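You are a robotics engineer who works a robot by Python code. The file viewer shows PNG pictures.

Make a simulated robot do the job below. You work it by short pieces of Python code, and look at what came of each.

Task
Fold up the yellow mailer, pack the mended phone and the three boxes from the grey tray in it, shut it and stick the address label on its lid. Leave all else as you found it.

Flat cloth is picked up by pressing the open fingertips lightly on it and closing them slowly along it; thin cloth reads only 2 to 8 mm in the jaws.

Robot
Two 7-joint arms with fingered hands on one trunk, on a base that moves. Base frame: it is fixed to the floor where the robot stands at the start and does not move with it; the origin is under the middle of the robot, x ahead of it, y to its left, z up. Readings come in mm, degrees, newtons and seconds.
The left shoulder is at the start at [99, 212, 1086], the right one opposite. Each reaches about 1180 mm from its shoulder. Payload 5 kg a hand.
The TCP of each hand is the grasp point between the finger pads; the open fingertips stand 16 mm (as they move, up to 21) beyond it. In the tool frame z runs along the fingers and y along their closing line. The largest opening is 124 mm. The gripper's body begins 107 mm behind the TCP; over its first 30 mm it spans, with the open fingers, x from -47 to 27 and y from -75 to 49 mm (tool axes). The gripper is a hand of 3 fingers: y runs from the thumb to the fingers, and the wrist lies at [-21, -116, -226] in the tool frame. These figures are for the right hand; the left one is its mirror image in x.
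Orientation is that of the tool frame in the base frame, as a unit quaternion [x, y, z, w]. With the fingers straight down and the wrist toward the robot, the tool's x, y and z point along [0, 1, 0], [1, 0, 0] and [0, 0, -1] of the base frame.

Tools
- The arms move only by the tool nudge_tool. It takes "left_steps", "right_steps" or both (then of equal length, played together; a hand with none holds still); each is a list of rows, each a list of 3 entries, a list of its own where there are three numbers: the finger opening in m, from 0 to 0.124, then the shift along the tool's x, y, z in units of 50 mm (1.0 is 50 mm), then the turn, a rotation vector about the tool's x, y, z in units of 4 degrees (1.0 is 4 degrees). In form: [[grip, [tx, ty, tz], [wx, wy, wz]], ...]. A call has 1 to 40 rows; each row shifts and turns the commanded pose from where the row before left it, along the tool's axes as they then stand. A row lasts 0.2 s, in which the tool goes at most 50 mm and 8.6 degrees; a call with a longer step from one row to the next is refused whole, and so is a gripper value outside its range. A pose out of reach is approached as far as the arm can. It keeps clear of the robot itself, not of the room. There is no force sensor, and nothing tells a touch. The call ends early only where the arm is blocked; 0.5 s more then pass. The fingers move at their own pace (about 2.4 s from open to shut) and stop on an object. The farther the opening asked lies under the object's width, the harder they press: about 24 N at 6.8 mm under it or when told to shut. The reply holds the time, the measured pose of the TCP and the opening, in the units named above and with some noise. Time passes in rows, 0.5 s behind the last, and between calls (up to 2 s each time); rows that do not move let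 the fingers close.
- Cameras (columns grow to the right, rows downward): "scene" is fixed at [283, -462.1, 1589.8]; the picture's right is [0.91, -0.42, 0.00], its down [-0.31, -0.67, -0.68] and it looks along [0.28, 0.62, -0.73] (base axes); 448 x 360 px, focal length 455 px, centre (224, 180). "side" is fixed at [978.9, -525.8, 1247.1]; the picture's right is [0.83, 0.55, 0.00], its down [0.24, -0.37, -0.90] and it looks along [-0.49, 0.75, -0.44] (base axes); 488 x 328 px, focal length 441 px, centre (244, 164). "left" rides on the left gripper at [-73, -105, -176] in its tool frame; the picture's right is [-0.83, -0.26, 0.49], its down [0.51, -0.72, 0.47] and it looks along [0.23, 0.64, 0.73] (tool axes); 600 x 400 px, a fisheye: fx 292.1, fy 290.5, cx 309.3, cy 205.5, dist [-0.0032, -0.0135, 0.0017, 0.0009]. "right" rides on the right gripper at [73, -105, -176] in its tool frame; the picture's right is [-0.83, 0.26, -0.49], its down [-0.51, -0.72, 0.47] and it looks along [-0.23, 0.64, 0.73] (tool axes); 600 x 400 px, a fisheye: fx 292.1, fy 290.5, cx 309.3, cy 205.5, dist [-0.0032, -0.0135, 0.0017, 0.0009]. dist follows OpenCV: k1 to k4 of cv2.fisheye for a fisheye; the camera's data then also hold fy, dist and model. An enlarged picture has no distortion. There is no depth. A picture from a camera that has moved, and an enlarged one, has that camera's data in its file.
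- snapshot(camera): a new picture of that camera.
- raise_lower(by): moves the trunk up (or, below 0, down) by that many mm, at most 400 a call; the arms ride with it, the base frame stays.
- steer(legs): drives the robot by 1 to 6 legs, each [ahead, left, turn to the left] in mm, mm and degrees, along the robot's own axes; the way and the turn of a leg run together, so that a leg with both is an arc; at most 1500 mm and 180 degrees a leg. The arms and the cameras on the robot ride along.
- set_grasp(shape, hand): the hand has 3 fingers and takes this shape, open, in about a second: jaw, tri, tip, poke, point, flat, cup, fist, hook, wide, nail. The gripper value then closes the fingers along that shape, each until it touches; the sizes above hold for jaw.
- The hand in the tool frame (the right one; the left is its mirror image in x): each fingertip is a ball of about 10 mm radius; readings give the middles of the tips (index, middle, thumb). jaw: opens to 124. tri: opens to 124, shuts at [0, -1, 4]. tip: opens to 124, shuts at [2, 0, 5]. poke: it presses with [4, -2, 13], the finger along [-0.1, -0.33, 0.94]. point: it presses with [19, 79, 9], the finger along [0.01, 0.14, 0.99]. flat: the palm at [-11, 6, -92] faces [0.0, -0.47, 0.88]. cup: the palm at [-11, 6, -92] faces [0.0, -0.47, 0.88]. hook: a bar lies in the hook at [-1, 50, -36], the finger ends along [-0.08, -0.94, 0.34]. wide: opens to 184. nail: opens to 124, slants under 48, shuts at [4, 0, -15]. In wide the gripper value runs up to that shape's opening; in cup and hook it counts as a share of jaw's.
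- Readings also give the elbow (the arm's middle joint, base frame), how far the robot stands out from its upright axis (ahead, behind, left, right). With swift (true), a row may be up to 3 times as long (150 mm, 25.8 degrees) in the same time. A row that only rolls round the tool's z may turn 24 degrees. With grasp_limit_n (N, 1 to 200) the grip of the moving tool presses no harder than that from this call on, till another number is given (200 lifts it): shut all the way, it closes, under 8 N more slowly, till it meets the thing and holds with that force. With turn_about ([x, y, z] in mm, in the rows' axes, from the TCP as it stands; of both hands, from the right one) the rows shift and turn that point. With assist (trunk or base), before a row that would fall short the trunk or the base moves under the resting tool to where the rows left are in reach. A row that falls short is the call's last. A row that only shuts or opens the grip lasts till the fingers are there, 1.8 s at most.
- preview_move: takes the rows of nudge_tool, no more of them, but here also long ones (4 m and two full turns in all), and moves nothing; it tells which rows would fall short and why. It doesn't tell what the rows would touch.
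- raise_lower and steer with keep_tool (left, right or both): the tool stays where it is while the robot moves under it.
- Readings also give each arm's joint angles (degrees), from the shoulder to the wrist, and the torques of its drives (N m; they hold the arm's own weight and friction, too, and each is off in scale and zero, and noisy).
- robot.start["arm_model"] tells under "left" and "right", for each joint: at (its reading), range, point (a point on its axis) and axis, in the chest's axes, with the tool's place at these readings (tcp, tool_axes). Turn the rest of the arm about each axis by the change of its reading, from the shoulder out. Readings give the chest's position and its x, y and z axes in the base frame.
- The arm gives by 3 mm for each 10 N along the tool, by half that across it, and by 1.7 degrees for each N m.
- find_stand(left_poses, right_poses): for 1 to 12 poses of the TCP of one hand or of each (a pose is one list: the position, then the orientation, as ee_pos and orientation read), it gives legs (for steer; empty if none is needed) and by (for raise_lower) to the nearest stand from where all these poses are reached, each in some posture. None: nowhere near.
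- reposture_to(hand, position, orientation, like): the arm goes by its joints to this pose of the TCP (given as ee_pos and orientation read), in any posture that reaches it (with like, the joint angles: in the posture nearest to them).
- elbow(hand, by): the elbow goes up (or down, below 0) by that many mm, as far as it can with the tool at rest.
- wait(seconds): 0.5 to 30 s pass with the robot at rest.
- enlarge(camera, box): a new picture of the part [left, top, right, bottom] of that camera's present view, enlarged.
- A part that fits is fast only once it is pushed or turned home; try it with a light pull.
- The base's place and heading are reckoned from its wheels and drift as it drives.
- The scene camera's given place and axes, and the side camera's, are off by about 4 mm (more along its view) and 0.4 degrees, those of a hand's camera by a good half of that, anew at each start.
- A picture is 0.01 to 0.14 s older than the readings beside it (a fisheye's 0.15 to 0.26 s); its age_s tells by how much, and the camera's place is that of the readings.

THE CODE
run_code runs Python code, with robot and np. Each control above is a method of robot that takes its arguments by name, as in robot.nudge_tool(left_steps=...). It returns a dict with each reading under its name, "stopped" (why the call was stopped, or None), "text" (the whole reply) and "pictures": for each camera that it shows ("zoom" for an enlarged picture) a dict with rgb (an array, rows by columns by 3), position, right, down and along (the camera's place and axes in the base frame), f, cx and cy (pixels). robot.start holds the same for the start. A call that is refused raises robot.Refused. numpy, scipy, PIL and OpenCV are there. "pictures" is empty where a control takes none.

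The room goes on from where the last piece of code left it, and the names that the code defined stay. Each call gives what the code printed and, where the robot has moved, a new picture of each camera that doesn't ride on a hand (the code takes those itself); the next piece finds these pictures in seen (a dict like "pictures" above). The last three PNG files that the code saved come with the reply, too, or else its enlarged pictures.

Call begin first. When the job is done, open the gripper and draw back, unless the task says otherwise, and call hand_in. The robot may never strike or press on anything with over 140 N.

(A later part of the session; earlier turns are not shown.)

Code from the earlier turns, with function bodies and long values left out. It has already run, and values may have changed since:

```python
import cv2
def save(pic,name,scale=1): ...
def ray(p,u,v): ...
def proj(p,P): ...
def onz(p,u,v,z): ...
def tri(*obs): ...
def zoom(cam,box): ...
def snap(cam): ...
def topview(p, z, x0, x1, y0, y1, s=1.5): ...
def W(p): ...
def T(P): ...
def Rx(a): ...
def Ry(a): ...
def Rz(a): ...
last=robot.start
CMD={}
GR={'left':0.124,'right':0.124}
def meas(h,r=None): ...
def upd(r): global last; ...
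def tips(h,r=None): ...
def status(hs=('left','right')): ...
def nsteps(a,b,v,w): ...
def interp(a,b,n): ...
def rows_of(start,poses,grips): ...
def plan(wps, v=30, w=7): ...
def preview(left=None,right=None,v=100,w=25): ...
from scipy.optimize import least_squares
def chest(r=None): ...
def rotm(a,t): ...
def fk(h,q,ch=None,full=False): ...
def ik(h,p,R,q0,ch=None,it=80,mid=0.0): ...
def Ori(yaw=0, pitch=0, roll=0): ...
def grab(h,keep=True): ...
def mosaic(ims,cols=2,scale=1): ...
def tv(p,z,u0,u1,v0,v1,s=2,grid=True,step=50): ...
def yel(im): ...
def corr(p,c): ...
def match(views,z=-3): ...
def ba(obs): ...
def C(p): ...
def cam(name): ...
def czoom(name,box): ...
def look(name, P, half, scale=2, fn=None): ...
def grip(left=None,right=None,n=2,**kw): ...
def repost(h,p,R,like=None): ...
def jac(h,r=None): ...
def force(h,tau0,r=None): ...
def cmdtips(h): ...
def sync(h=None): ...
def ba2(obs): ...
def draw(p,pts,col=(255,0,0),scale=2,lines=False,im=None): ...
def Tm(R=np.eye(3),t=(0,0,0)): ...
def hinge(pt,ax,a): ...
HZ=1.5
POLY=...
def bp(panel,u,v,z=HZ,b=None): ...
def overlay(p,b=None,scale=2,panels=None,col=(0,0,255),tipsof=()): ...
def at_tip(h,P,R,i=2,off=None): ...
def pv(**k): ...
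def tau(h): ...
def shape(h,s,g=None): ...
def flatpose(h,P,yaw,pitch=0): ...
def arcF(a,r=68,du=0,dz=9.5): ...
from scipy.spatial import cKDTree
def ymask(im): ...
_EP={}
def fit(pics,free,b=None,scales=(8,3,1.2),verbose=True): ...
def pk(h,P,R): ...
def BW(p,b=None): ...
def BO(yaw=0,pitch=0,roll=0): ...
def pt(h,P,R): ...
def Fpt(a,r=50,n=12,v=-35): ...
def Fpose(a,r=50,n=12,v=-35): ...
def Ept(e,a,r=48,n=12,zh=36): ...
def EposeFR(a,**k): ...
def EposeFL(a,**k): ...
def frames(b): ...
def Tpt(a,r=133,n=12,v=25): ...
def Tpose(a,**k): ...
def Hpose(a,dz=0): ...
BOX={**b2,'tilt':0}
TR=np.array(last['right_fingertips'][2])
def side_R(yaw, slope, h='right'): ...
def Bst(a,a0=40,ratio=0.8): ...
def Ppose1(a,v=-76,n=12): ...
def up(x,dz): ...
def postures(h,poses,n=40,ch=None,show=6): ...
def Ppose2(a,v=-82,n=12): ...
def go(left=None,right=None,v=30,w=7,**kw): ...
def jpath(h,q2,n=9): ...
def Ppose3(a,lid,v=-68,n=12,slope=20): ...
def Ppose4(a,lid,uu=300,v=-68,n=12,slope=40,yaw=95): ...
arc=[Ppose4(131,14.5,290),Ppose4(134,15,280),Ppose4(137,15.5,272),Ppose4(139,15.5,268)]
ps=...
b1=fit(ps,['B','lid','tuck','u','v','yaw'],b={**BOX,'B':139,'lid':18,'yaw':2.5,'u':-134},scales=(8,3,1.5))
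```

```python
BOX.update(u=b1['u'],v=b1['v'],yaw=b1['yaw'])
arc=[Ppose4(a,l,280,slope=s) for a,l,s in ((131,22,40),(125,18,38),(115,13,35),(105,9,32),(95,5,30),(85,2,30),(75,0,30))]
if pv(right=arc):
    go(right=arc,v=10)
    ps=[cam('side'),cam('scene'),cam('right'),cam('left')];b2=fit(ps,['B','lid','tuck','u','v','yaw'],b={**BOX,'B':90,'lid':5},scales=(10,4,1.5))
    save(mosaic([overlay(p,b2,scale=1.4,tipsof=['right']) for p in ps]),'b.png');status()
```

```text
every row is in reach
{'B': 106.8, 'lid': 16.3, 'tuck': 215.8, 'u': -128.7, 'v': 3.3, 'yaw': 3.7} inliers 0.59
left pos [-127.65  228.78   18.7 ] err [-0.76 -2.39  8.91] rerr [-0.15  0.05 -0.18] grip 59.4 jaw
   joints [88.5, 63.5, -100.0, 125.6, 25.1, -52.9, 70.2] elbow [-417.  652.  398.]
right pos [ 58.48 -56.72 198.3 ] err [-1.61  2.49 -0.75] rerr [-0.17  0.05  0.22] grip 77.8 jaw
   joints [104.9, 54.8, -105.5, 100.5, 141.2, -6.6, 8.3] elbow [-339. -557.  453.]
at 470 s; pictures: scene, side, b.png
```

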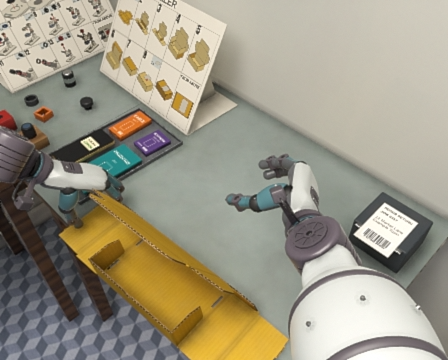

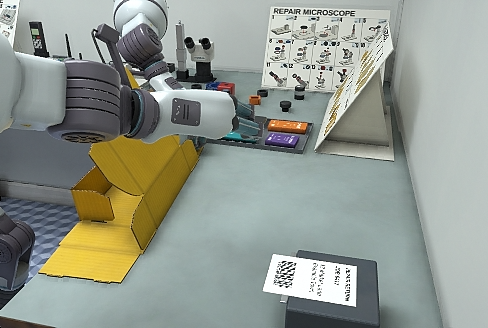

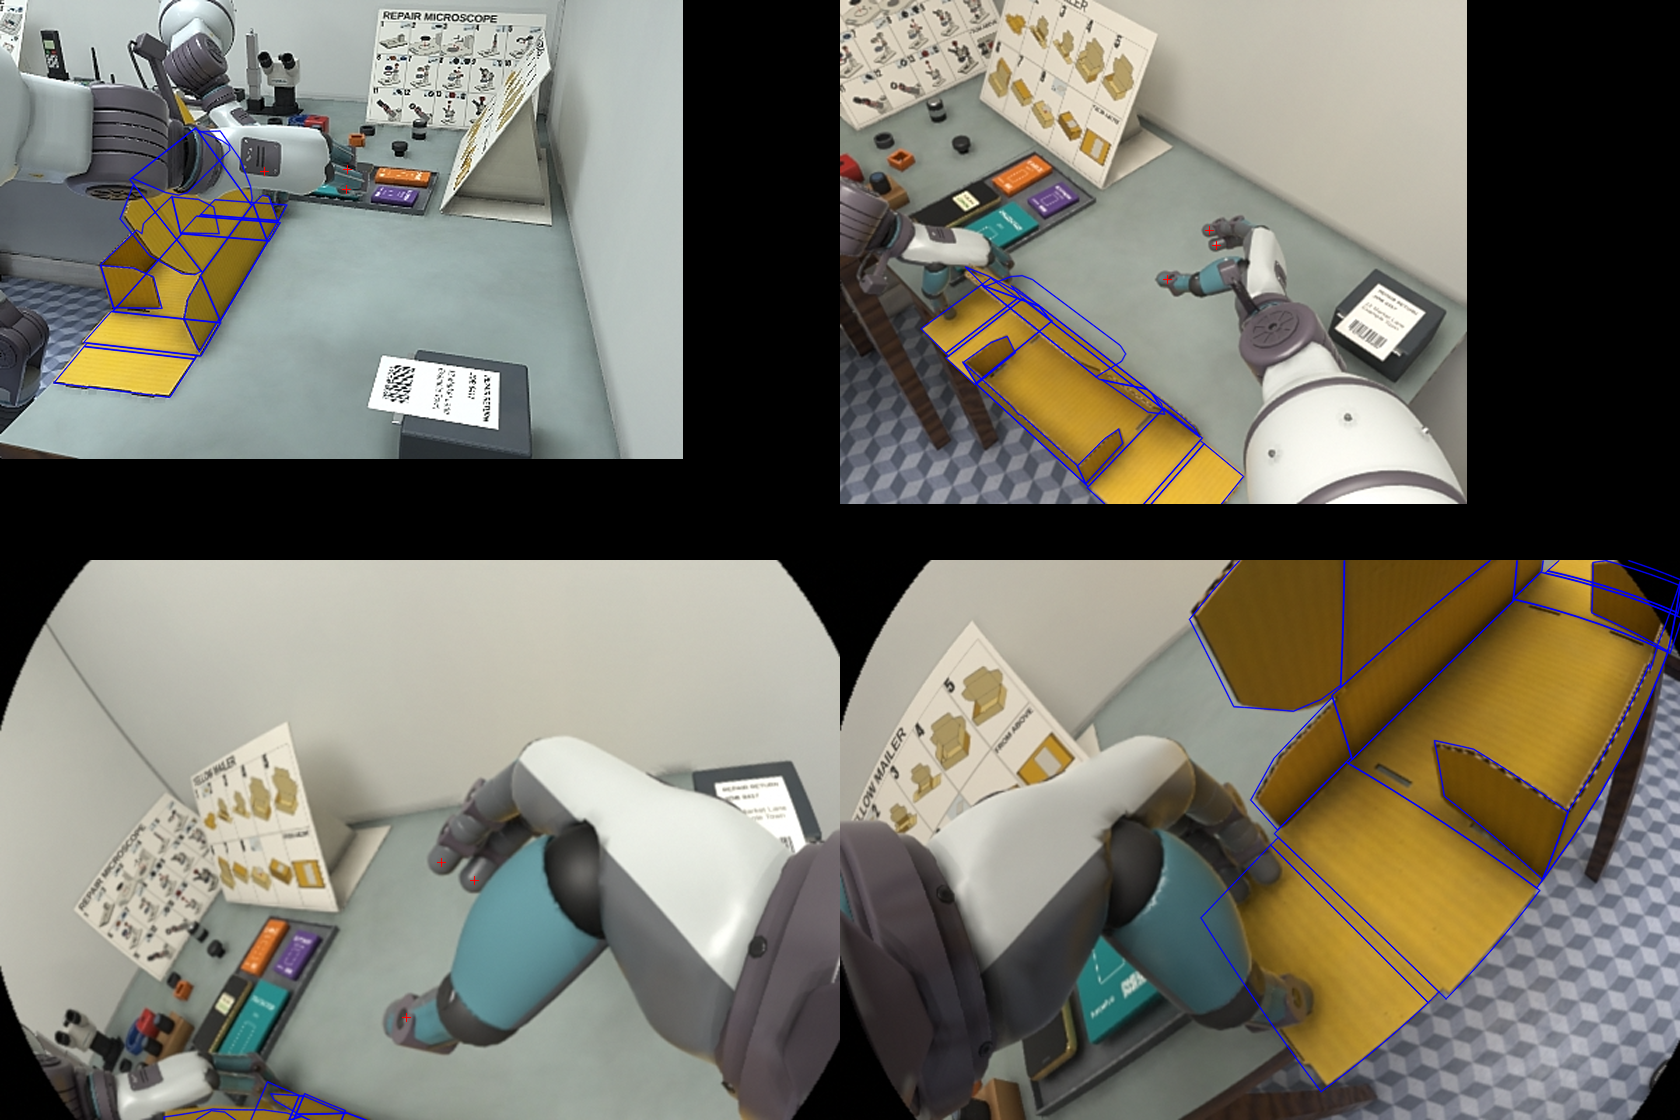

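```python
def fit(pics,free,b=None,scales=(8,3,1.2),verbose=True):
    b=dict(b or BOX);E=[]
    for p in pics:
        m=ymask(p['rgb']);cs,_=cv2.findContours(m,cv2.RETR_LIST,cv2.CHAIN_APPROX_NONE)
        if not cs: E.append(np.zeros((0,2)));continue
        pts=np.concatenate([c[:,0] for c in cs]).astype(float)+0.5;H,Wd=m.shape
        pts=pts[(pts[:,0]>2)&(pts[:,1]>2)&(pts[:,0]<Wd-2)&(pts[:,1]<H-2)];E.append(pts[::2])
    x0=np.array([b[k] for k in free],float)
    def f(x):
        bb=dict(b);bb.update(zip(free,x));M=frames(bb);Q=W(np.concatenate([(_EP[k]@M[k].T)[:,:3] for k in _EP]))
        out=[]
        for p,e in zip(pics,E):
            if len(e): out.append(cKDTree(proj(p,Q)).query(e)[0]*np.linalg.norm(Q.mean(0)-p['position'])/p['f'])
        return np.concatenate(out)
    x=x0.copy()
    for s in scales:
        x=least_squares(lambda d:f(d-1000),x+1000,loss='cauchy',f_scale=s,diff_step=0.0003,max_nfev=25,bounds=(x0+1000-30,x0+1000+30),x_scale=1.0).x-1000
    b.update(zip(free,[round(float(v),1) for v in x]));r=f(x)
    if verbose: print({k:b[k] for k in free},'inliers',round(float((r<2.5).mean()),2))
    return b
def views(names=('side','scene','right','left')): return [cam(n) for n in names]
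def show(ps,b=None,fn='b.png',tipsof=(),scale=1.4,**k): save(mosaic([overlay(p,b,scale=scale,tipsof=tipsof,**k) for p in ps]),fn)
BOX={**b2,'tuck':0}
def Ppose5(a,lid,uu=305,v=-70,n=-12,slope=20,yaw=90): return at_tip('right',bp('lid',uu,v,HZ-n,{**BOX,'B':a,'lid':lid,'tuck':0}),side_R(yaw+BOX['yaw'],slope),off=TR)
p,R=CMD['right']
wp=[(p+[0,-150,20],R),Ppose5(107,16,v=-215,n=-35),Ppose5(107,16,n=-35),Ppose5(107,16),Ppose5(100,10),Ppose5(93,4),Ppose5(86,-2)]
if pv(right=wp):
    go(right=wp[:3],v=20);ps0=views(('scene','right'));go(right=wp[3:],v=8)
    ps=views();b1=fit(ps,['B','lid','tuck','u','v','yaw'],b={**BOX,'B':86,'lid':-2},scales=(6,3,1.5))
    go(right=[Ppose5(93,4),Ppose5(100,10,n=-20)],v=8)
    ps=views();b2=fit(ps,['B','lid','tuck','u','v','yaw'],b={**BOX,'B':95,'lid':5},scales=(6,3,1.5));show(ps,b2,tipsof=['right']);status(['right'])
```

```text
every row is in reach
{'B': 78.8, 'lid': 9.4, 'tuck': -0.2, 'u': -128.9, 'v': 2.3, 'yaw': 3.8} inliers 0.6
{'B': 92.9, 'lid': 6.8, 'tuck': 1.8, 'u': -127.4, 'v': 2.5, 'yaw': 3.7} inliers 0.55
right pos [-87.31 -67.55 215.6 ] err [-1.72 -0.73 -0.48] rerr [-0.    0.33 -0.17] grip 77.8 jaw
   joints [83.1, 68.9, -87.4, 120.6, 125.8, -0.3, 19.5] elbow [-459. -615.  405.]
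at 484 s; pictures: scene, side, b.png
```

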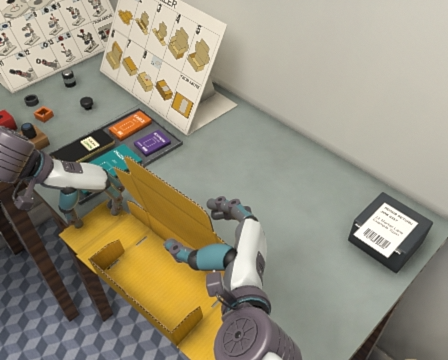

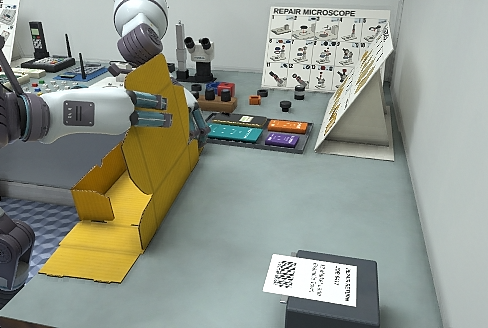

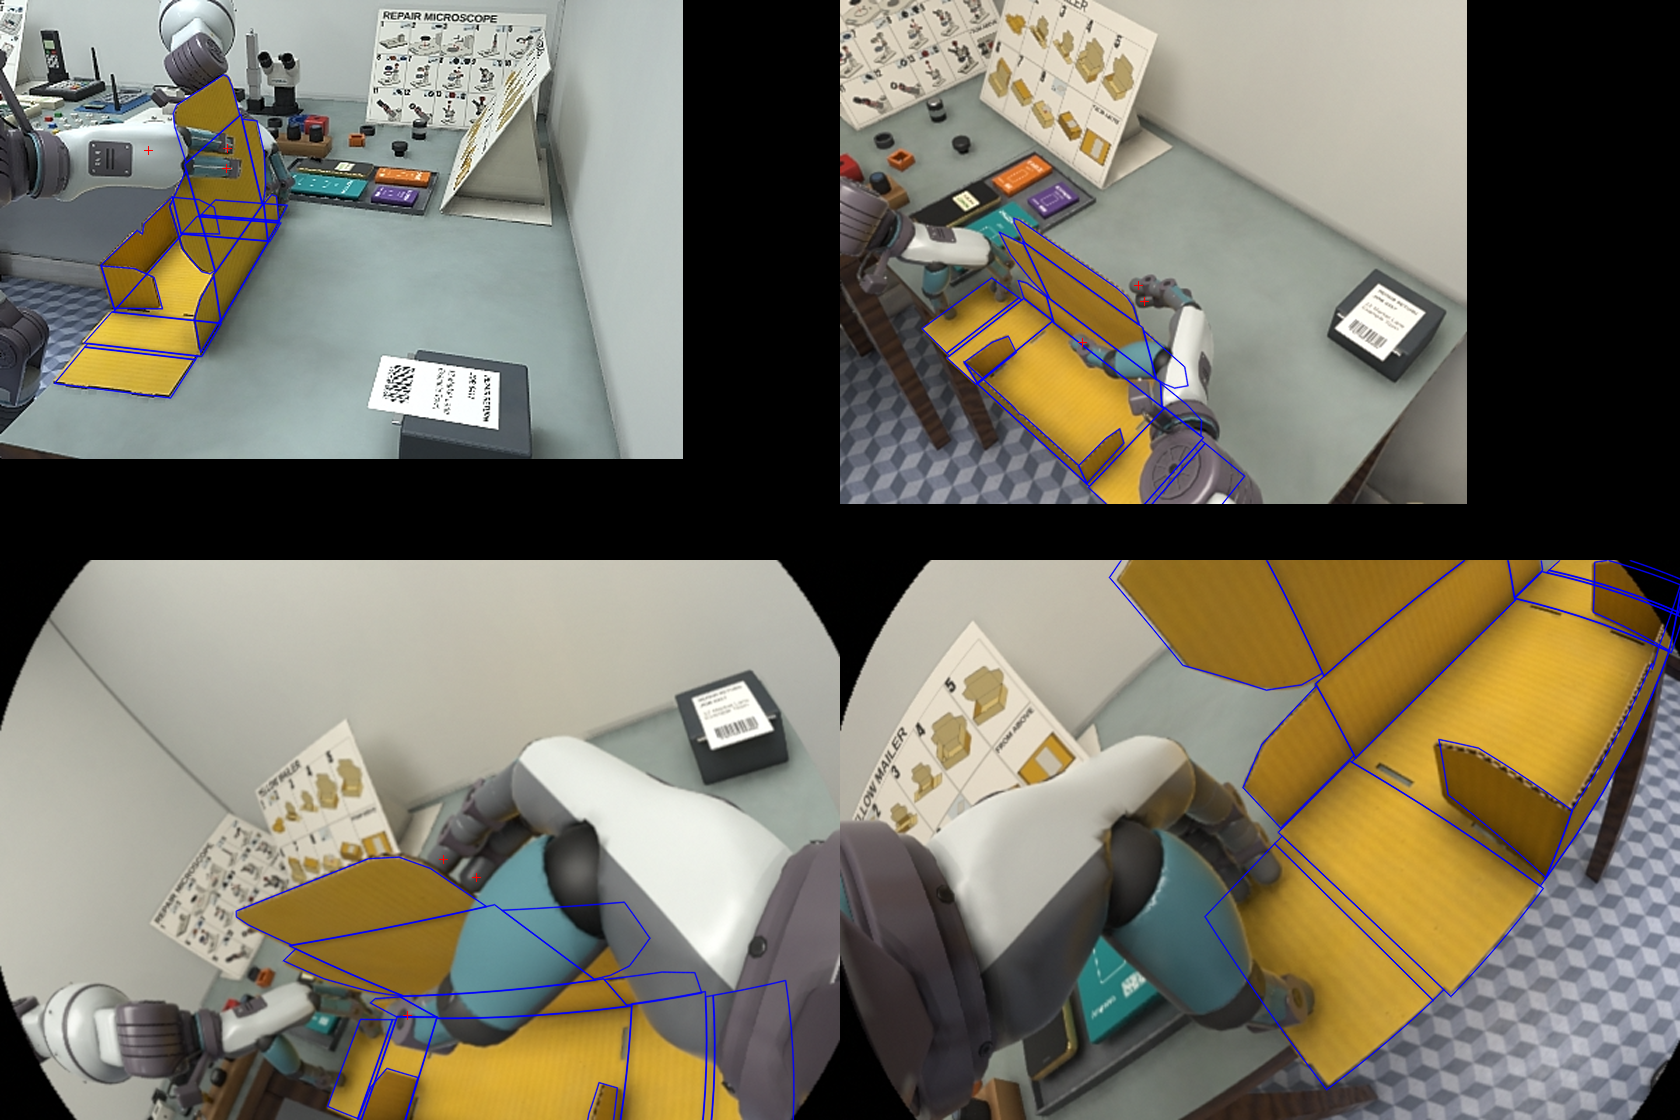

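```python
BOX=b2
p,R=CMD['right'];go(right=[(p+[0,-170,40],R)],v=15)
p,R=CMD['left'];go(left=[(p+[0,0,12],R)],v=4);go(left=[(p+[0,10,130],R)],v=20)
wr=[pt('right',BW((120,-230,120)),BO(95,22))]
print(pv(right=wr));status()
ps=views();BOX=fit(ps,['B','lid','tuck','u','v','yaw','F','FL','FR'],scales=(4,1.5));show(ps)
```

```text
every row is in reach
True
left pos [-126.71  242.26  140.2 ] err [0.19 1.09 0.41] rerr [-0.1  -0.05 -0.18] grip 59.7 jaw
   joints [98.5, 69.2, -95.7, 133.2, 40.2, -58.7, 62.6] elbow [-442.  674.  452.]
right pos [ -86.33 -237.31  255.7 ] err [-0.75 -0.5  -0.38] rerr [ 0.12  0.42 -0.19] grip 77.8 jaw
   joints [37.1, 78.5, -31.5, 113.6, 147.5, -25.1, -2.6] elbow [-582. -647.  404.]
{'B': 91.9, 'lid': 8.1, 'tuck': 1.2, 'u': -127.8, 'v': 2.0, 'yaw': 3.8, 'F': 85.2, 'FL': 101.8, 'FR': 87.8} inliers 0.71
at 490 s; pictures: scene, side, b.png
```

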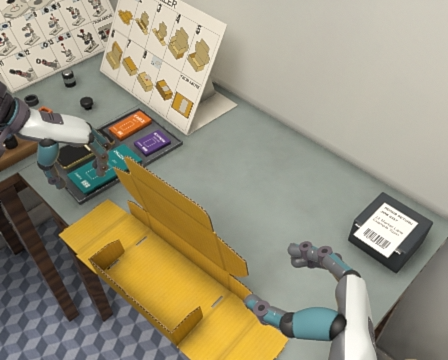

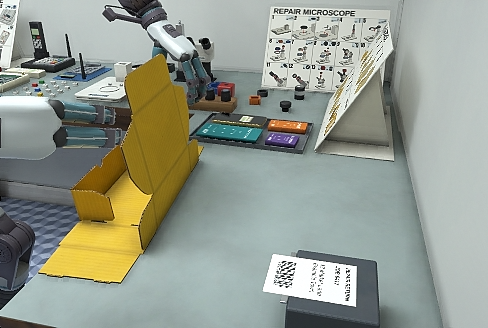

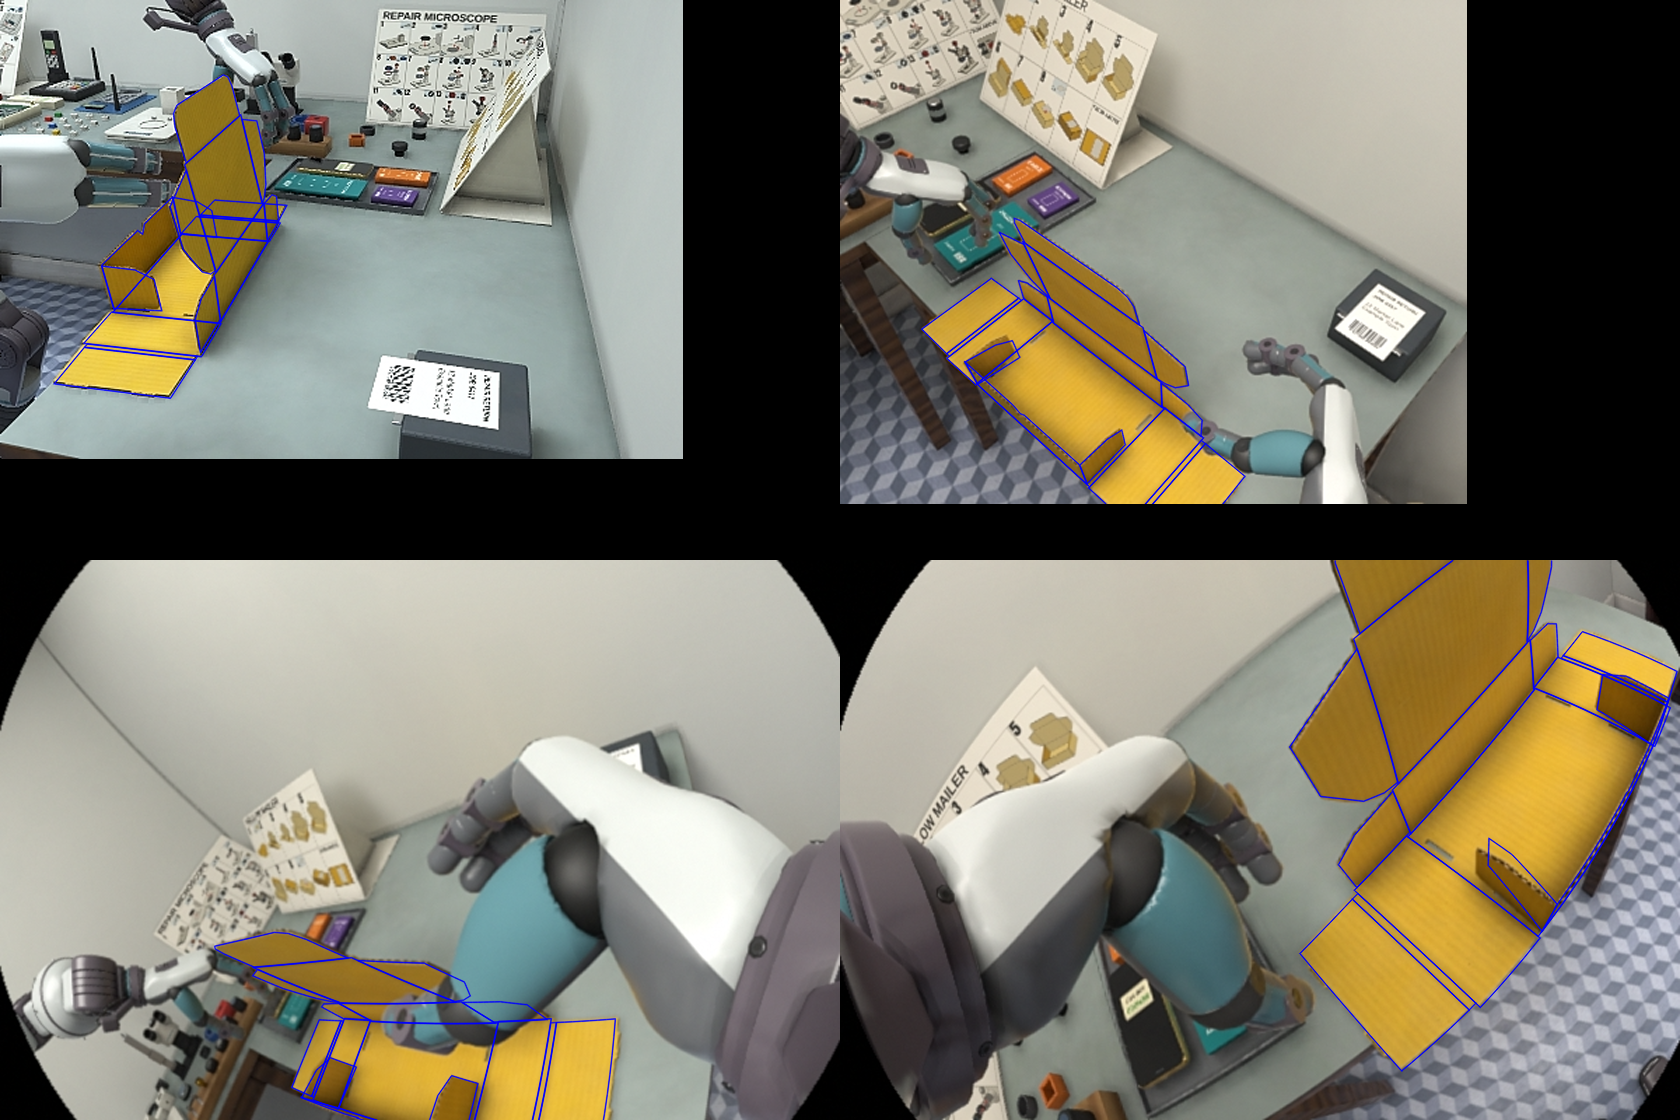

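```python
BOX['FL']=94;BOX['FR']=89
wr=[((-60,-300,230),side_R(80,55)),((0,-300,200),Ori(35,15))]
if pv(right=wr): go(right=wr)
sidecam=cam('side');d=T(sidecam['position'])-np.array([0,-300,260.]);print(d)
# orient the tool so its -x axis points at the side camera
xx=-d/np.linalg.norm(d);zz_=np.array([0,0,-1.]);zz_-=xx*(zz_@xx);zz_/=np.linalg.norm(zz_);Rv=np.stack([xx,np.cross(zz_,xx),zz_],1)
wr=[((0,-300,200),Rv)]
if pv(right=wr): go(right=wr)
def toolview(p,h,x,y0=-130,y1=140,z0=-200,z1=30,s=2.2):
    P,R=meas(h);ys=y0+(np.arange(int((y1-y0)*s))+.5)/s;zs=z0+(np.arange(int((z1-z0)*s))+.5)/s
    Z,Y=np.meshgrid(zs,ys,indexing='ij');Q=P+np.stack([np.full_like(Y,x),Y,Z],-1)@R.T
    uv=proj(p,W(Q)).astype(np.float32)-.5;im=np.ascontiguousarray(cv2.remap(p['rgb'],uv[...,0],uv[...,1],cv2.INTER_CUBIC))
    for y in range(-120,141,20):
        for z in range(-200,31,20): cv2.drawMarker(im,(int((y-y0)*s),int((z-z0)*s)),(255,255,0),cv2.MARKER_CROSS,4,1)
        cv2.putText(im,str(y),(int((y-y0)*s)-10,im.shape[0]-4),0,0.35,(255,0,0),1)
    for z in range(-200,31,20): cv2.putText(im,str(z),(2,int((z-z0)*s)+4),0,0.35,(255,0,0),1)
    return im
ims=[]
for s,g in (('jaw',0.124),('jaw',0.06),('jaw',0.008),('point',None)):
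    if s!=last['right_shape']: shape('right',s)
    else: grip(right=g,n=3)
    grip(right=GR['right'],n=3);print(s,g,last['right_fingertips'])
    ims.append(toolview(look('side',meas('right')[0]-80*Rv[:,2],135),'right',-10))
save(mosaic(ims),'a.png',1.25);status(['right'])
```

```text
every row is in reach
[ 258.31 -414.12  206.62]
every row is in reach
jaw 0.124 [[7.7, 70.4, 3.4], [-16.0, 70.5, 4.6], [0.1, -72.6, 2.8]]
jaw 0.06 [[7.6, 38.9, 5.2], [-15.3, 40.0, 5.0], [-0.2, -41.4, 3.9]]
jaw 0.008 [[7.8, 13.1, 4.9], [-15.0, 14.2, 5.5], [0.7, -15.8, 2.8]]
right point 0.0 [[19.1, 79.1, -0.6], [-14.1, -7.9, -69.9], [23.2, 37.1, -32.2]]
point None [[19.1, 79.1, -0.6], [-14.1, -7.9, -69.9], [23.2, 37.1, -32.2]]
right pos [  -2.8  -299.46  199.8 ] err [-2.8   0.54 -0.2 ] rerr [ 0.15  0.16 -0.1 ] grip 0.0 point
   joints [72.2, 65.9, -53.9, 119.8, 45.2, -65.8, 13.7] elbow [-459. -610.  377.]
at 506 s; pictures: scene, side, a.png
```

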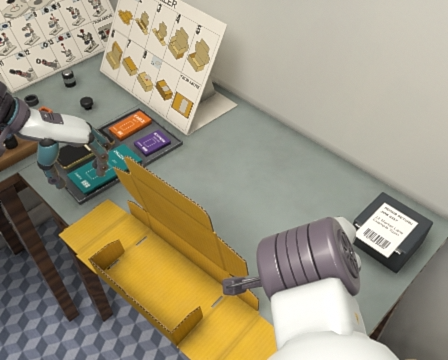

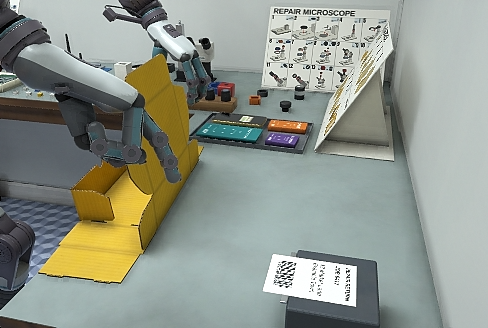

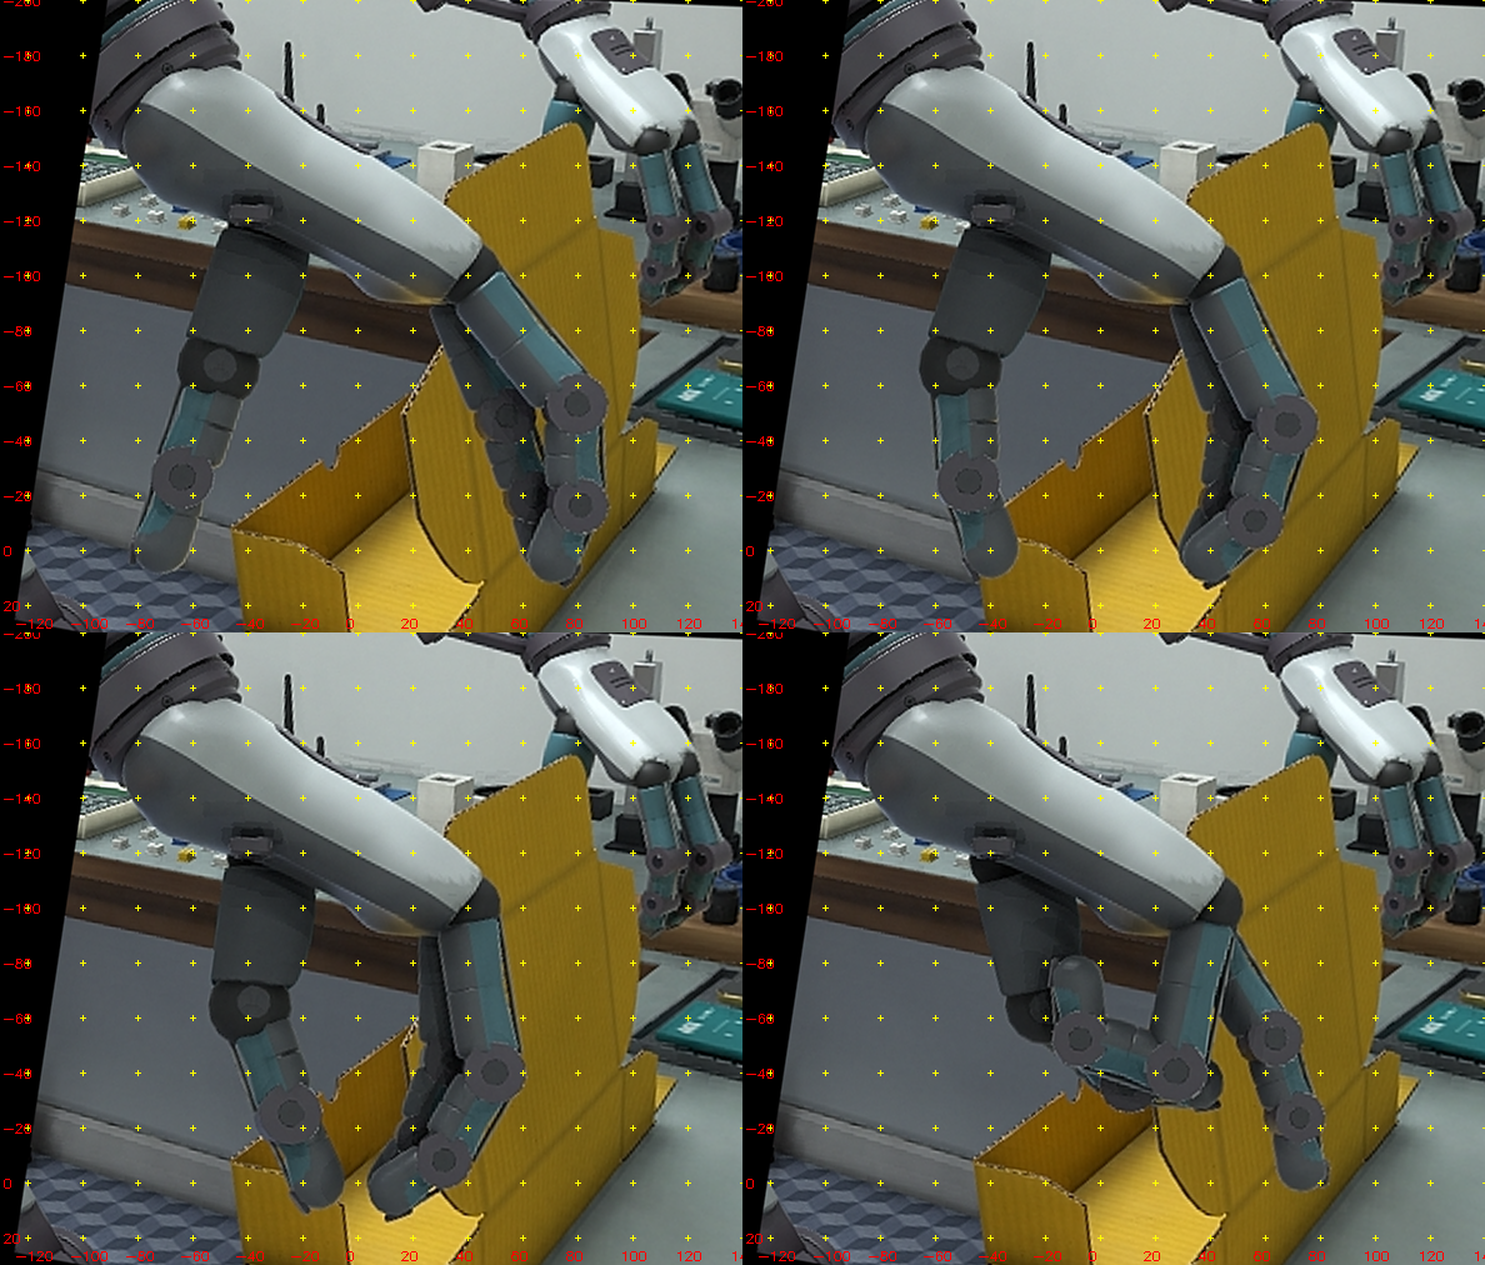

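```python
_J={124:dict(m=[(42,-101),(79,-53),(80,-16),(70,4)],i=[(32,-98),(56,-50),(66,-22),(70,4)],t=[(-36,-112),(-50,-67),(-64,-27),(-72,2)]),
 60:dict(m=[(42,-101),(68,-46),(56,-11),(40,5)],i=[(32,-98),(48,-47),(46,-20),(39,5)],t=[(-36,-112),(-50,-67),(-48,-25),(-41,4)]),
 0:dict(m=[(42,-101),(47,-40),(27,-9),(10,5)],i=[(32,-98),(34,-46),(22,-18),(10,5)],t=[(-33,-112),(-36,-65),(-20,-26),(-11,3)])}
def spheres(h,shp,g):
    S=[]
    def chain(name,pts,rs):
        pts=np.array(pts,float)
        for k in range(len(pts)-1):
            for t in (0,0.33,0.66): S.append((name+str(k),pts[k]*(1-t)+pts[k+1]*t,rs[k]*(1-t)+rs[k+1]*t))
        S.append((name+'tip',pts[-1],rs[-1]))
    if shp=='point':
        chain('idx',[(10,32,-98),(15,64,-53),(17,73,-24),(19,78,0)],[12,12,11,9.5]);chain('mid',[(-15,42,-101),(-15,27,-41),(-14,-8,-52),(-14,-8,-70)],[12,13,12,10])
        chain('thb',[(8,-30,-112),(25,-22,-65),(26,10,-38),(23,37,-32)],[18,14,12,10])
    else:
        gg=g*1000
        J={f:np.stack([np.interp(gg,[0,60,124],[_J[o][f][k][c] for o in (0,60,124)]) for k in range(4) for c in range(2)]).reshape(4,2) for f in 'mit'}
        chain('idx',np.c_[[10,9,8,8],J['i']],[12,12,11,10]);chain('mid',np.c_[[-15]*4,J['m']],[12,13,12,10]);chain('thb',np.c_[[5,2,0,0],J['t']],[18,14,12,10])
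    for x in (-16,7):
        for y,z,r in ((25,-108,18),(0,-120,21),(-30,-138,24),(-58,-152,28)): S.append(('palm',np.array([x,y,z],float),r))
    S+= [('ring',np.array([-18,-72,-175.]),36),('ring',np.array([-20,-90,-197.]),38)]
    for x in (-45,-21,3): S.append(('wrist',np.array([x,-116,-226.]),56))
    S+=[('cam',np.array([73,-105,-176.]),20),('cam',np.array([50,-95,-183.]),12)]
    P=np.array([s[1] for s in S]);
    if h=='left': P=P*[-1,1,1]
    return [s[0] for s in S],P,np.array([s[2] for s in S],float)
def polydist(P2,poly):
    poly=np.array(poly,float);a=poly;b=np.roll(poly,-1,0);ab=b-a
    t=np.clip(((P2[:,None]-a)*ab).sum(-1)/(ab**2).sum(-1),0,1);d=np.linalg.norm(P2[:,None]-(a+t[...,None]*ab),axis=-1).min(1)
    y=P2[:,1:2];x=P2[:,0:1];c=((a[:,1]>y)!=(b[:,1]>y))&(x<(b[:,0]-a[:,0])*(y-a[:,1])/(b[:,1]-a[:,1]+1e-12)+a[:,0])
    return np.where(c.sum(1)%2==1,0,d)
ENV={'table':((-184,420),(-350,2000),(-40,0)),'tray':((-130,182),(280,487),(0,26)),'disp':((212,335),(-320,-198),(0,77)),'label':((184,299),(-298,-221),(75,78)),'wall':((420,600),(-2000,2000),(-800,2000)),
 'bench':((-2000,420),(495,1200),(-40,0)),'block':((-500,-50),(530,640),(0,60)),'card1':((200,400),(295,730),(0,70)),'card2':((240,400),(295,730),(0,140)),'card3':((285,400),(295,730),(0,260))}
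def clearance(h,pose,shp,g,b):
    N,P,r=spheres(h,shp,g);Q=np.array(pose[0],float)+P@pose[1].T;out={}
    if b is not None:
        M=frames(b)
        for k in POLY:
            L=(Q-M[k][:3,3])@M[k][:3,:3];d=np.hypot(polydist(L[:,:2],POLY[k]),L[:,2]-HZ)-r-1.5;i=d.argmin();out[k]=(d[i],N[i])
    for k,bx in ENV.items():
        bx=np.array(bx,float);d=np.linalg.norm(np.maximum(np.maximum(bx[:,0]-Q,Q-bx[:,1]),0),axis=1)-r;i=d.argmin();out[k]=(d[i],N[i])
    return out
def check(h,poses,shp=None,g=None,bs=None,thr=12,other=None,start=True,sub=3):
    shp=shp or last[h+'_shape'];g=GR[h] if g is None else g;worst={};prev=CMD[h] if start else None
    for k,ps_ in enumerate(poses):
        b=(bs[k] if isinstance(bs,list) else bs) or BOX
        if len(ps_)>2 and ps_[2] is not None: g=ps_[2]
        cur=(np.array(ps_[0],float),ps_[1] if ps_[1] is not None else prev[1])
        seq=[cur] if (prev is None or isinstance(bs,list)) else interp(prev,cur,max(1,int(np.linalg.norm(cur[0]-prev[0])/15),nsteps(prev,cur,1e9,8)))
        for c in seq:
            cl=clearance(h,c,shp,g,b)
            oh='left' if h=='right' else 'right';op,osh,og=other or (CMD[oh],last[oh+'_shape'],GR[oh])
            N,P,r=spheres(h,shp,g);N2,P2,r2=spheres(oh,osh,og);D=np.linalg.norm((c[0]+P@c[1].T)[:,None]-(op[0]+P2@op[1].T)[None],axis=-1)-r[:,None]-r2[None];i,j=np.unravel_index(D.argmin(),D.shape);cl['otherhand']=(D[i,j],N[i]+'/'+N2[j])
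            for key,(d,n) in cl.items():
                if d<thr and (key not in worst or d<worst[key][0]): worst[key]=(round(float(d),1),n,k)
        prev=cur
    print(h,'clearances <%d:'%thr,worst)
holdL=(BW((-10,25,12)),BO(-62,0))
wl=[(BW((-45,190,150)),BO(-45,0),0.07),(BW((-25,25,125)),BO(-62,0)),(BW((-10,25,60)),None),(BW((-10,25,26)),None)]
check('left',wl+[holdL]);pv(left=wl)
def EposeBR(a,**k): return pt('right',Ept('BR',a,**k),BO(np.interp(a,[0,90,135],[95,75,72]),22))
aa=[-20]+list(range(0,136,15))
check('right',[EposeBR(a) for a in aa],bs=[{**BOX,'BR':max(a,0)} for a in aa],other=(holdL,'jaw',0.07))
wr=[pt('right',BW((125,-215,110)),BO(95,22)),EposeBR(-25)]
check('right',wr);pv(right=wr+[EposeBR(a) for a in aa])
```

```text
left clearances <12: {'dL': (4.7, 'mid1', 0), 'base': (-5.8, 'idxtip', 4), 'table': (-2.8, 'idxtip', 4)}
every row is in reach
right clearances <12: {'BR': (0.0, 'idxtip', 9), 'dR': (9.5, 'mid0', 10)}
right clearances <12: {}
every row is in reach
at 506 s; pictures: scene, side
```

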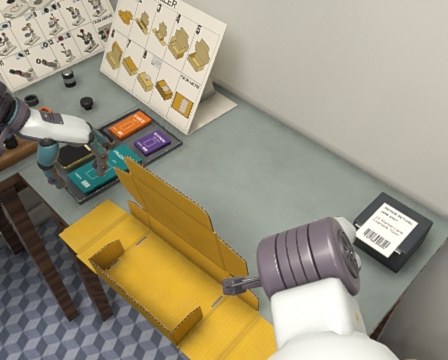

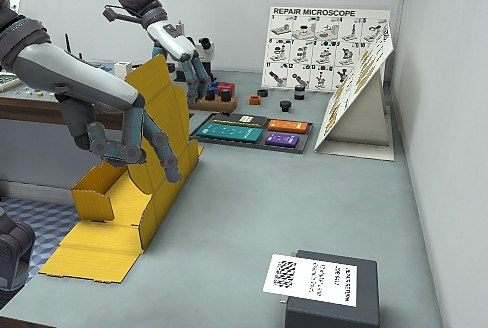

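```python
wl=[(BW((-65,230,150)),BO(-30,0),0.07),(BW((-30,25,125)),BO(-62,0)),(BW((-10,25,60)),None),(BW((-10,25,26)),None)]
check('left',wl);go(left=wl,v=20);t0l=tau('left');go(left=[holdL],v=5);print(force('left',t0l))
go(right=wr,v=20);go(right=[EposeBR(a) for a in (-10,0,15,30,45,60,75,90)],v=8)
ps=[look('side',BW((40,-100,40)),150),look('scene',BW((40,-100,40)),170),cam('right'),cam('left')];b1=fit(ps,['B','lid','u','v','yaw'],b={**BOX,'BR':90},scales=(4,1.5));show(ps,b1,tipsof=['right']);status()
```

```text
left clearances <12: {'base': (8.2, 'idxtip', 3), 'table': (11.2, 'idxtip', 3)}
[-1.47 -0.17 16.46]
{'B': 94.5, 'lid': 8.9, 'u': -151.0, 'v': 6.0, 'yaw': -6.9} inliers 0.53
left pos [-142.25   25.41   18.7 ] err [-2.81 -0.88  6.7 ] rerr [-0.07 -0.47 -1.03] grip 66.8 jaw
   joints [94.4, 43.6, -103.7, 118.3, 45.3, -40.3, 31.8] elbow [-291.  547.  380.]
right pos [ -86.92 -200.73   10.3 ] err [ 2.92 -6.89  3.26] rerr [ 1.02  0.45 -2.14] grip 118.9 point
   joints [50.5, 59.7, -48.8, 97.7, 120.4, -46.9, -76.8] elbow [-495. -584.  281.]
at 521 s; pictures: scene, side, b.png
```

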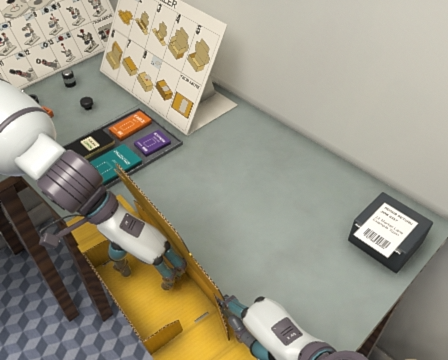

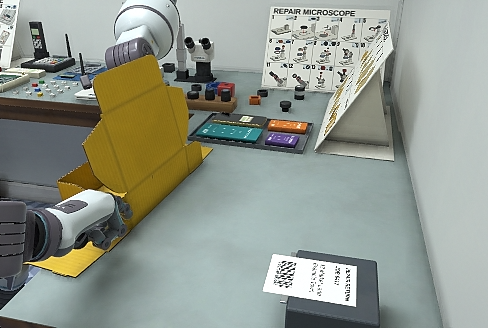

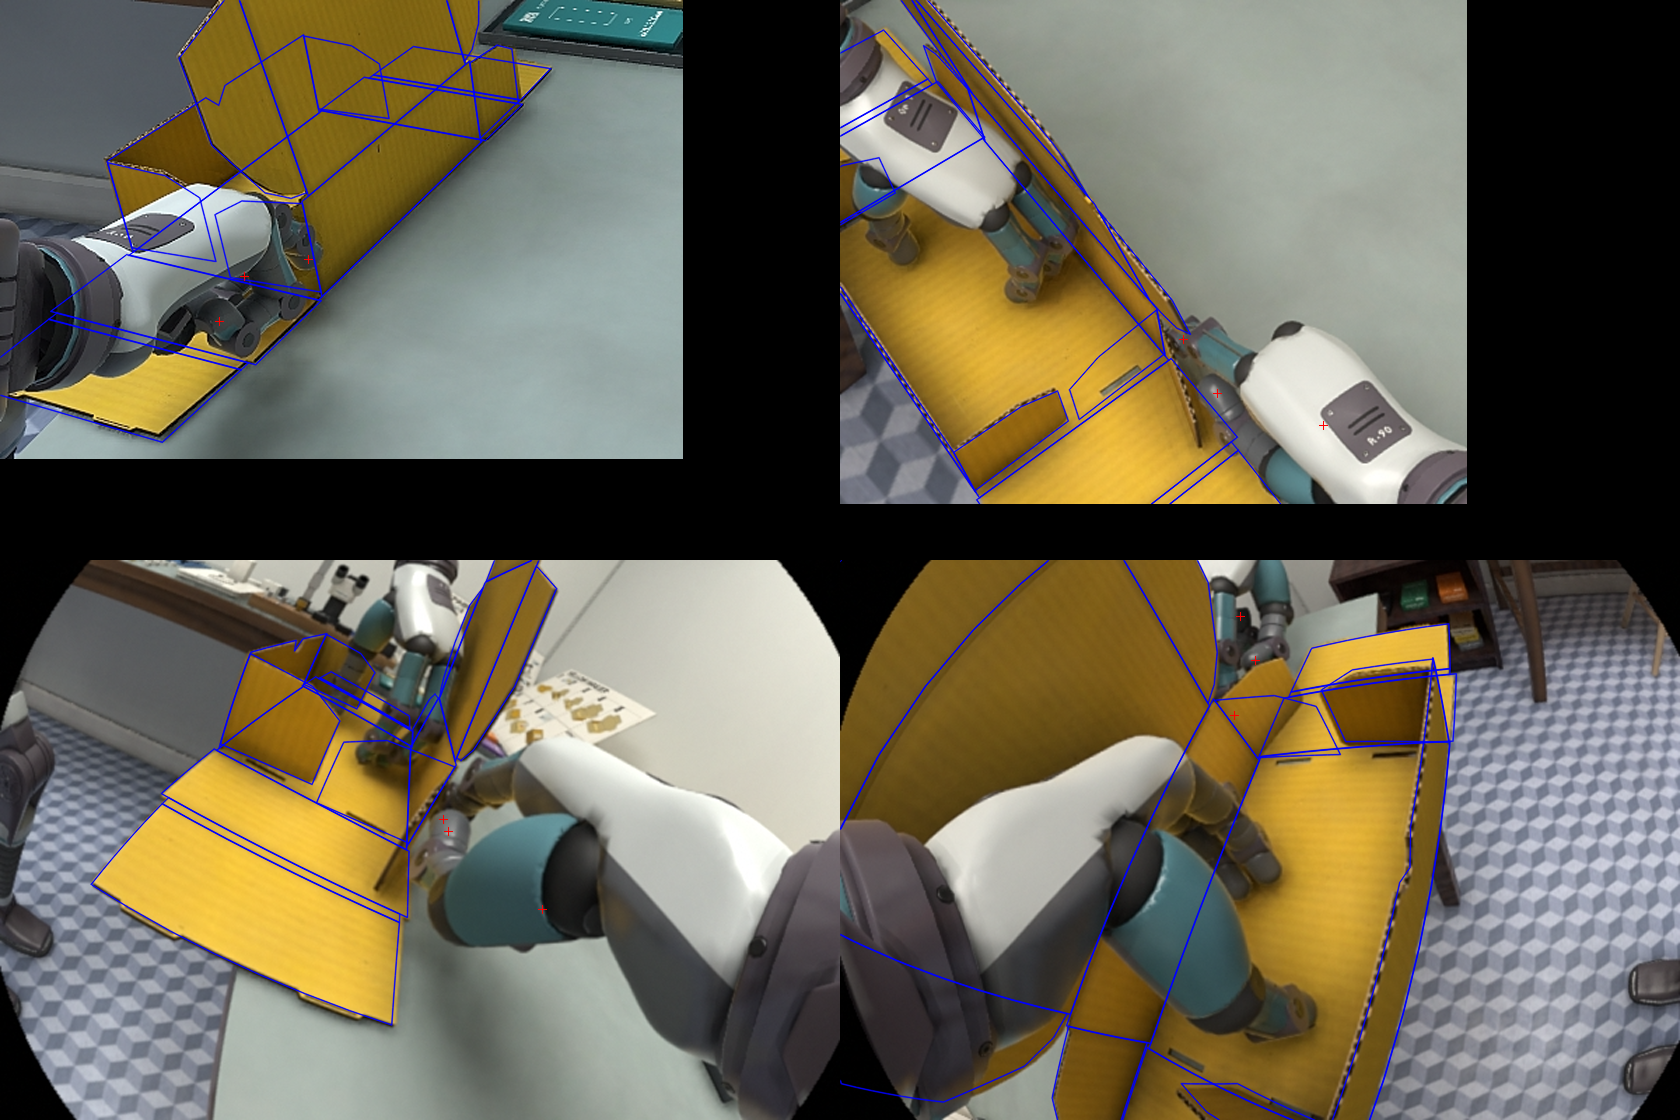

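```python
p,R=CMD['right'];go(right=[(p+[12,-10,0],R),(p+[35,-40,0],R),(p+[50,-70,40],R)],v=8)
ps=[look('side',BW((20,-60,40)),170),look('scene',BW((20,-60,40)),190),cam('right'),cam('left')];b1=fit(ps,['B','lid','u','v','yaw','BR','F'],b={**b1,'BR':10},scales=(4,1.5));show(ps,b1,tipsof=['right']);status()
```

```text
{'B': 90.1, 'lid': 9.8, 'u': -150.2, 'v': 5.7, 'yaw': -7.1, 'BR': 4.7, 'F': 85.2} inliers 0.57
left pos [-140.7    26.44   17.3 ] err [-1.27  0.16  5.3 ] rerr [-0.24  0.09 -0.36] grip 69.1 jaw
   joints [94.2, 43.5, -103.6, 117.9, 45.6, -40.3, 32.1] elbow [-290.  543.  379.]
right pos [ -44.27 -266.26   47.1 ] err [-4.44 -2.41  0.06] rerr [0.01 0.16 0.09] grip 0.2 point
   joints [55.5, 59.5, -46.2, 89.1, 123.5, -58.1, -80.6] elbow [-472. -582.  295.]
at 524 s; pictures: scene, side, b.png
```

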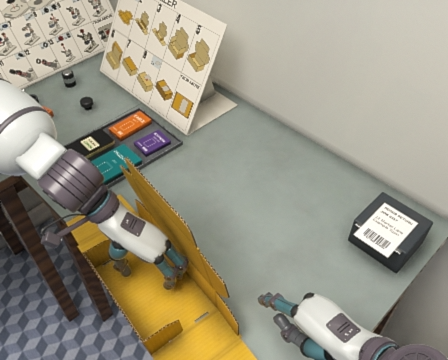

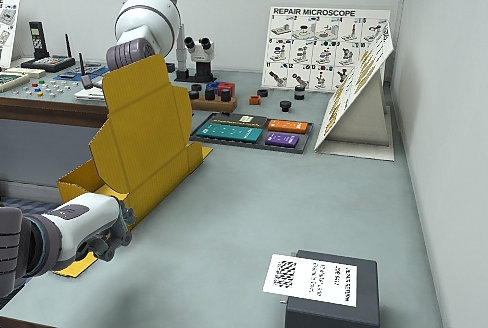

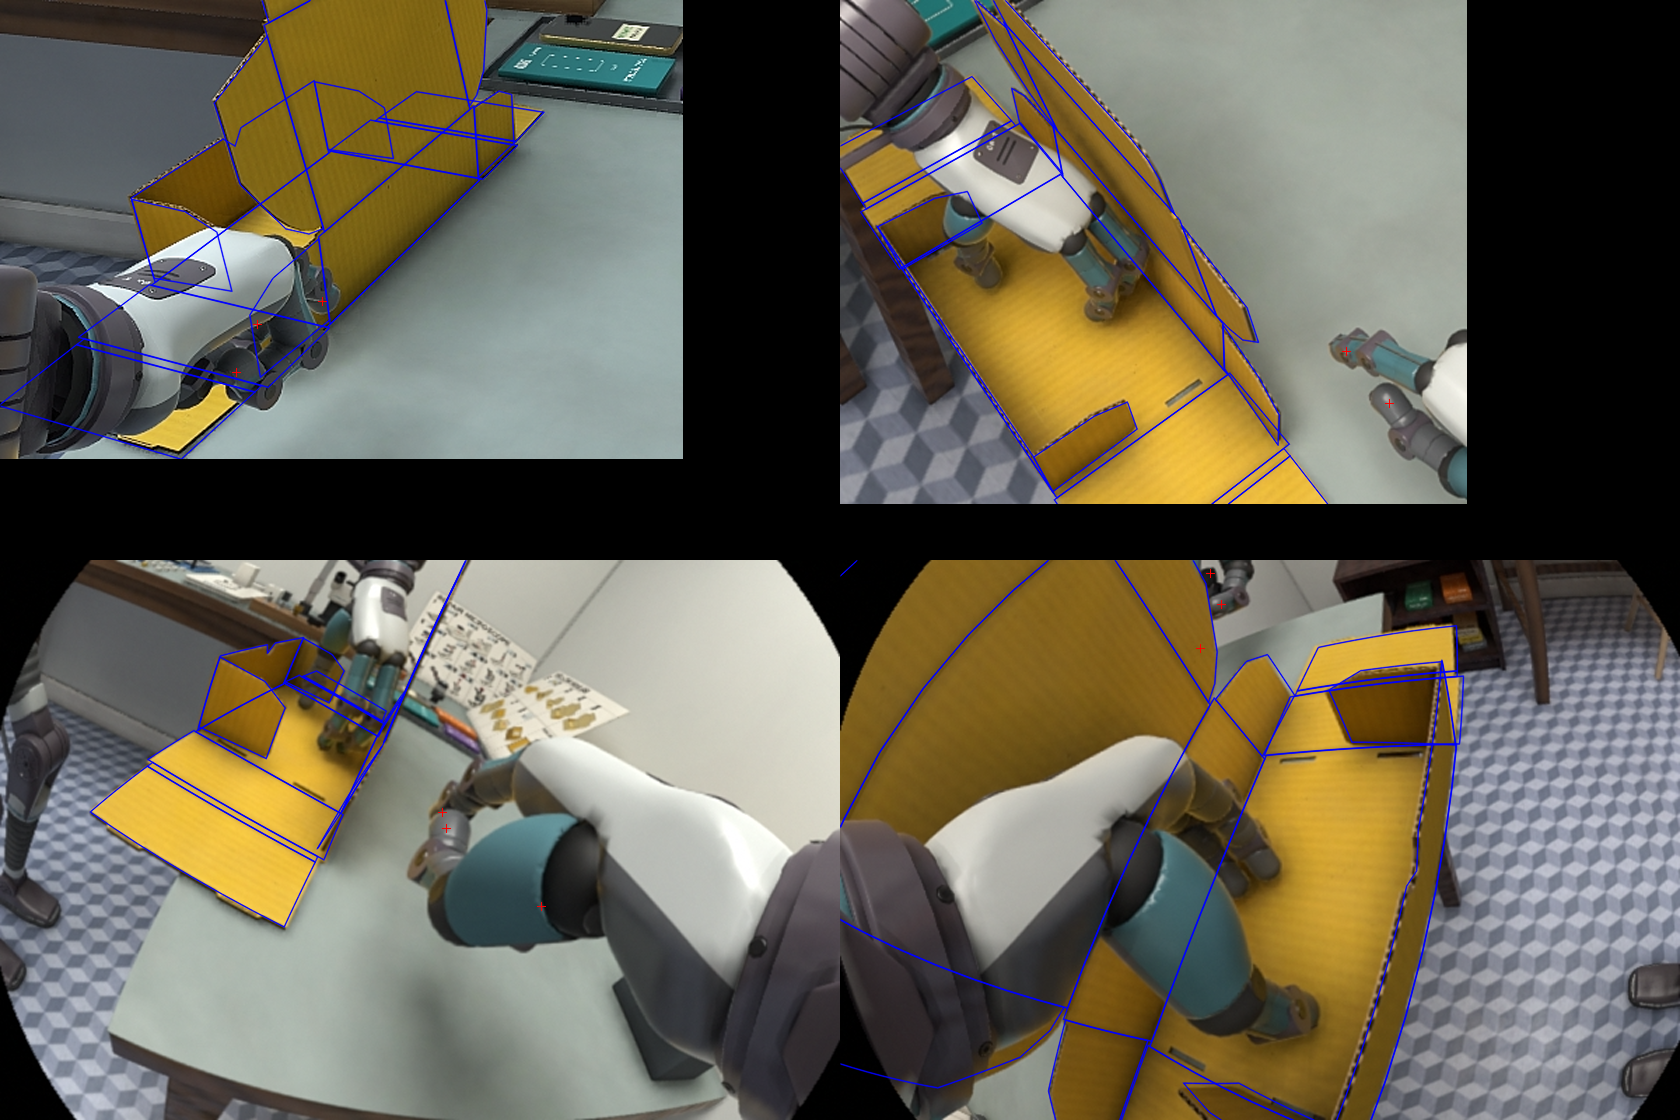

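```python
BOX=b1
cl=clearance('left',meas('left'),'jaw',0.07,BOX);print({k:(round(v[0],1),v[1]) for k,v in cl.items() if v[0]<25})
def EposeBR(a,**k): return pt('right',Ept('BR',a,r=56,zh=15,**k),BO(np.interp(a,[0,90,135],[95,75,72]),15))
aa=[-20]+list(range(0,136,15))
check('right',[EposeBR(a) for a in aa],bs=[{**BOX,'BR':max(a,0)} for a in aa])
go(right=[EposeBR(-25),EposeBR(-5)],v=12);t0=tau('right')
for a in (10,20,30,45):
    go(right=[EposeBR(a)],v=5);e=tips('right')[0]-Ept('BR',a,r=56,zh=15);print(a,e,force('right',t0))
    if np.linalg.norm(e)>6: break
ps=[look('side',BW((20,-60,40)),170),look('scene',BW((20,-60,40)),190),cam('right'),cam('left')];b1=fit(ps,['B','lid','u','v','yaw','BR'],b={**BOX,'BR':a},scales=(4,1.5));show(ps,b1,tipsof=['right'])
```

```text
{'base': (np.float64(-0.5), 'midtip'), 'B': (np.float64(-2.7), 'mid1'), 'lid': (np.float64(-1.0), 'mid1'), 'table': (np.float64(2.5), 'midtip')}
right clearances <12: {'table': (7.2, 'idxtip', 10), 'BR': (0.0, 'idxtip', 8), 'R': (4.2, 'idxtip', 7), 'sR': (11.7, 'idxtip', 2), 'base': (4.2, 'idxtip', 10), 'FR': (6.7, 'thbtip', 10)}
10 [-1.18  0.08 -0.52] [3.26 1.48 0.2 ]
20 [-0.32 -0.34  1.22] [2.5  0.79 1.8 ]
30 [-1.53 -1.72  0.37] [ 5.56  3.17 -2.32]
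45 [-2.85 -1.84 -0.12] [ 8.96  4.35 -0.81]
{'B': 90.6, 'lid': 8.8, 'u': -150.1, 'v': 7.9, 'yaw': -7.4, 'BR': 43.8} inliers 0.58
at 531 s; pictures: scene, side, b.png
```

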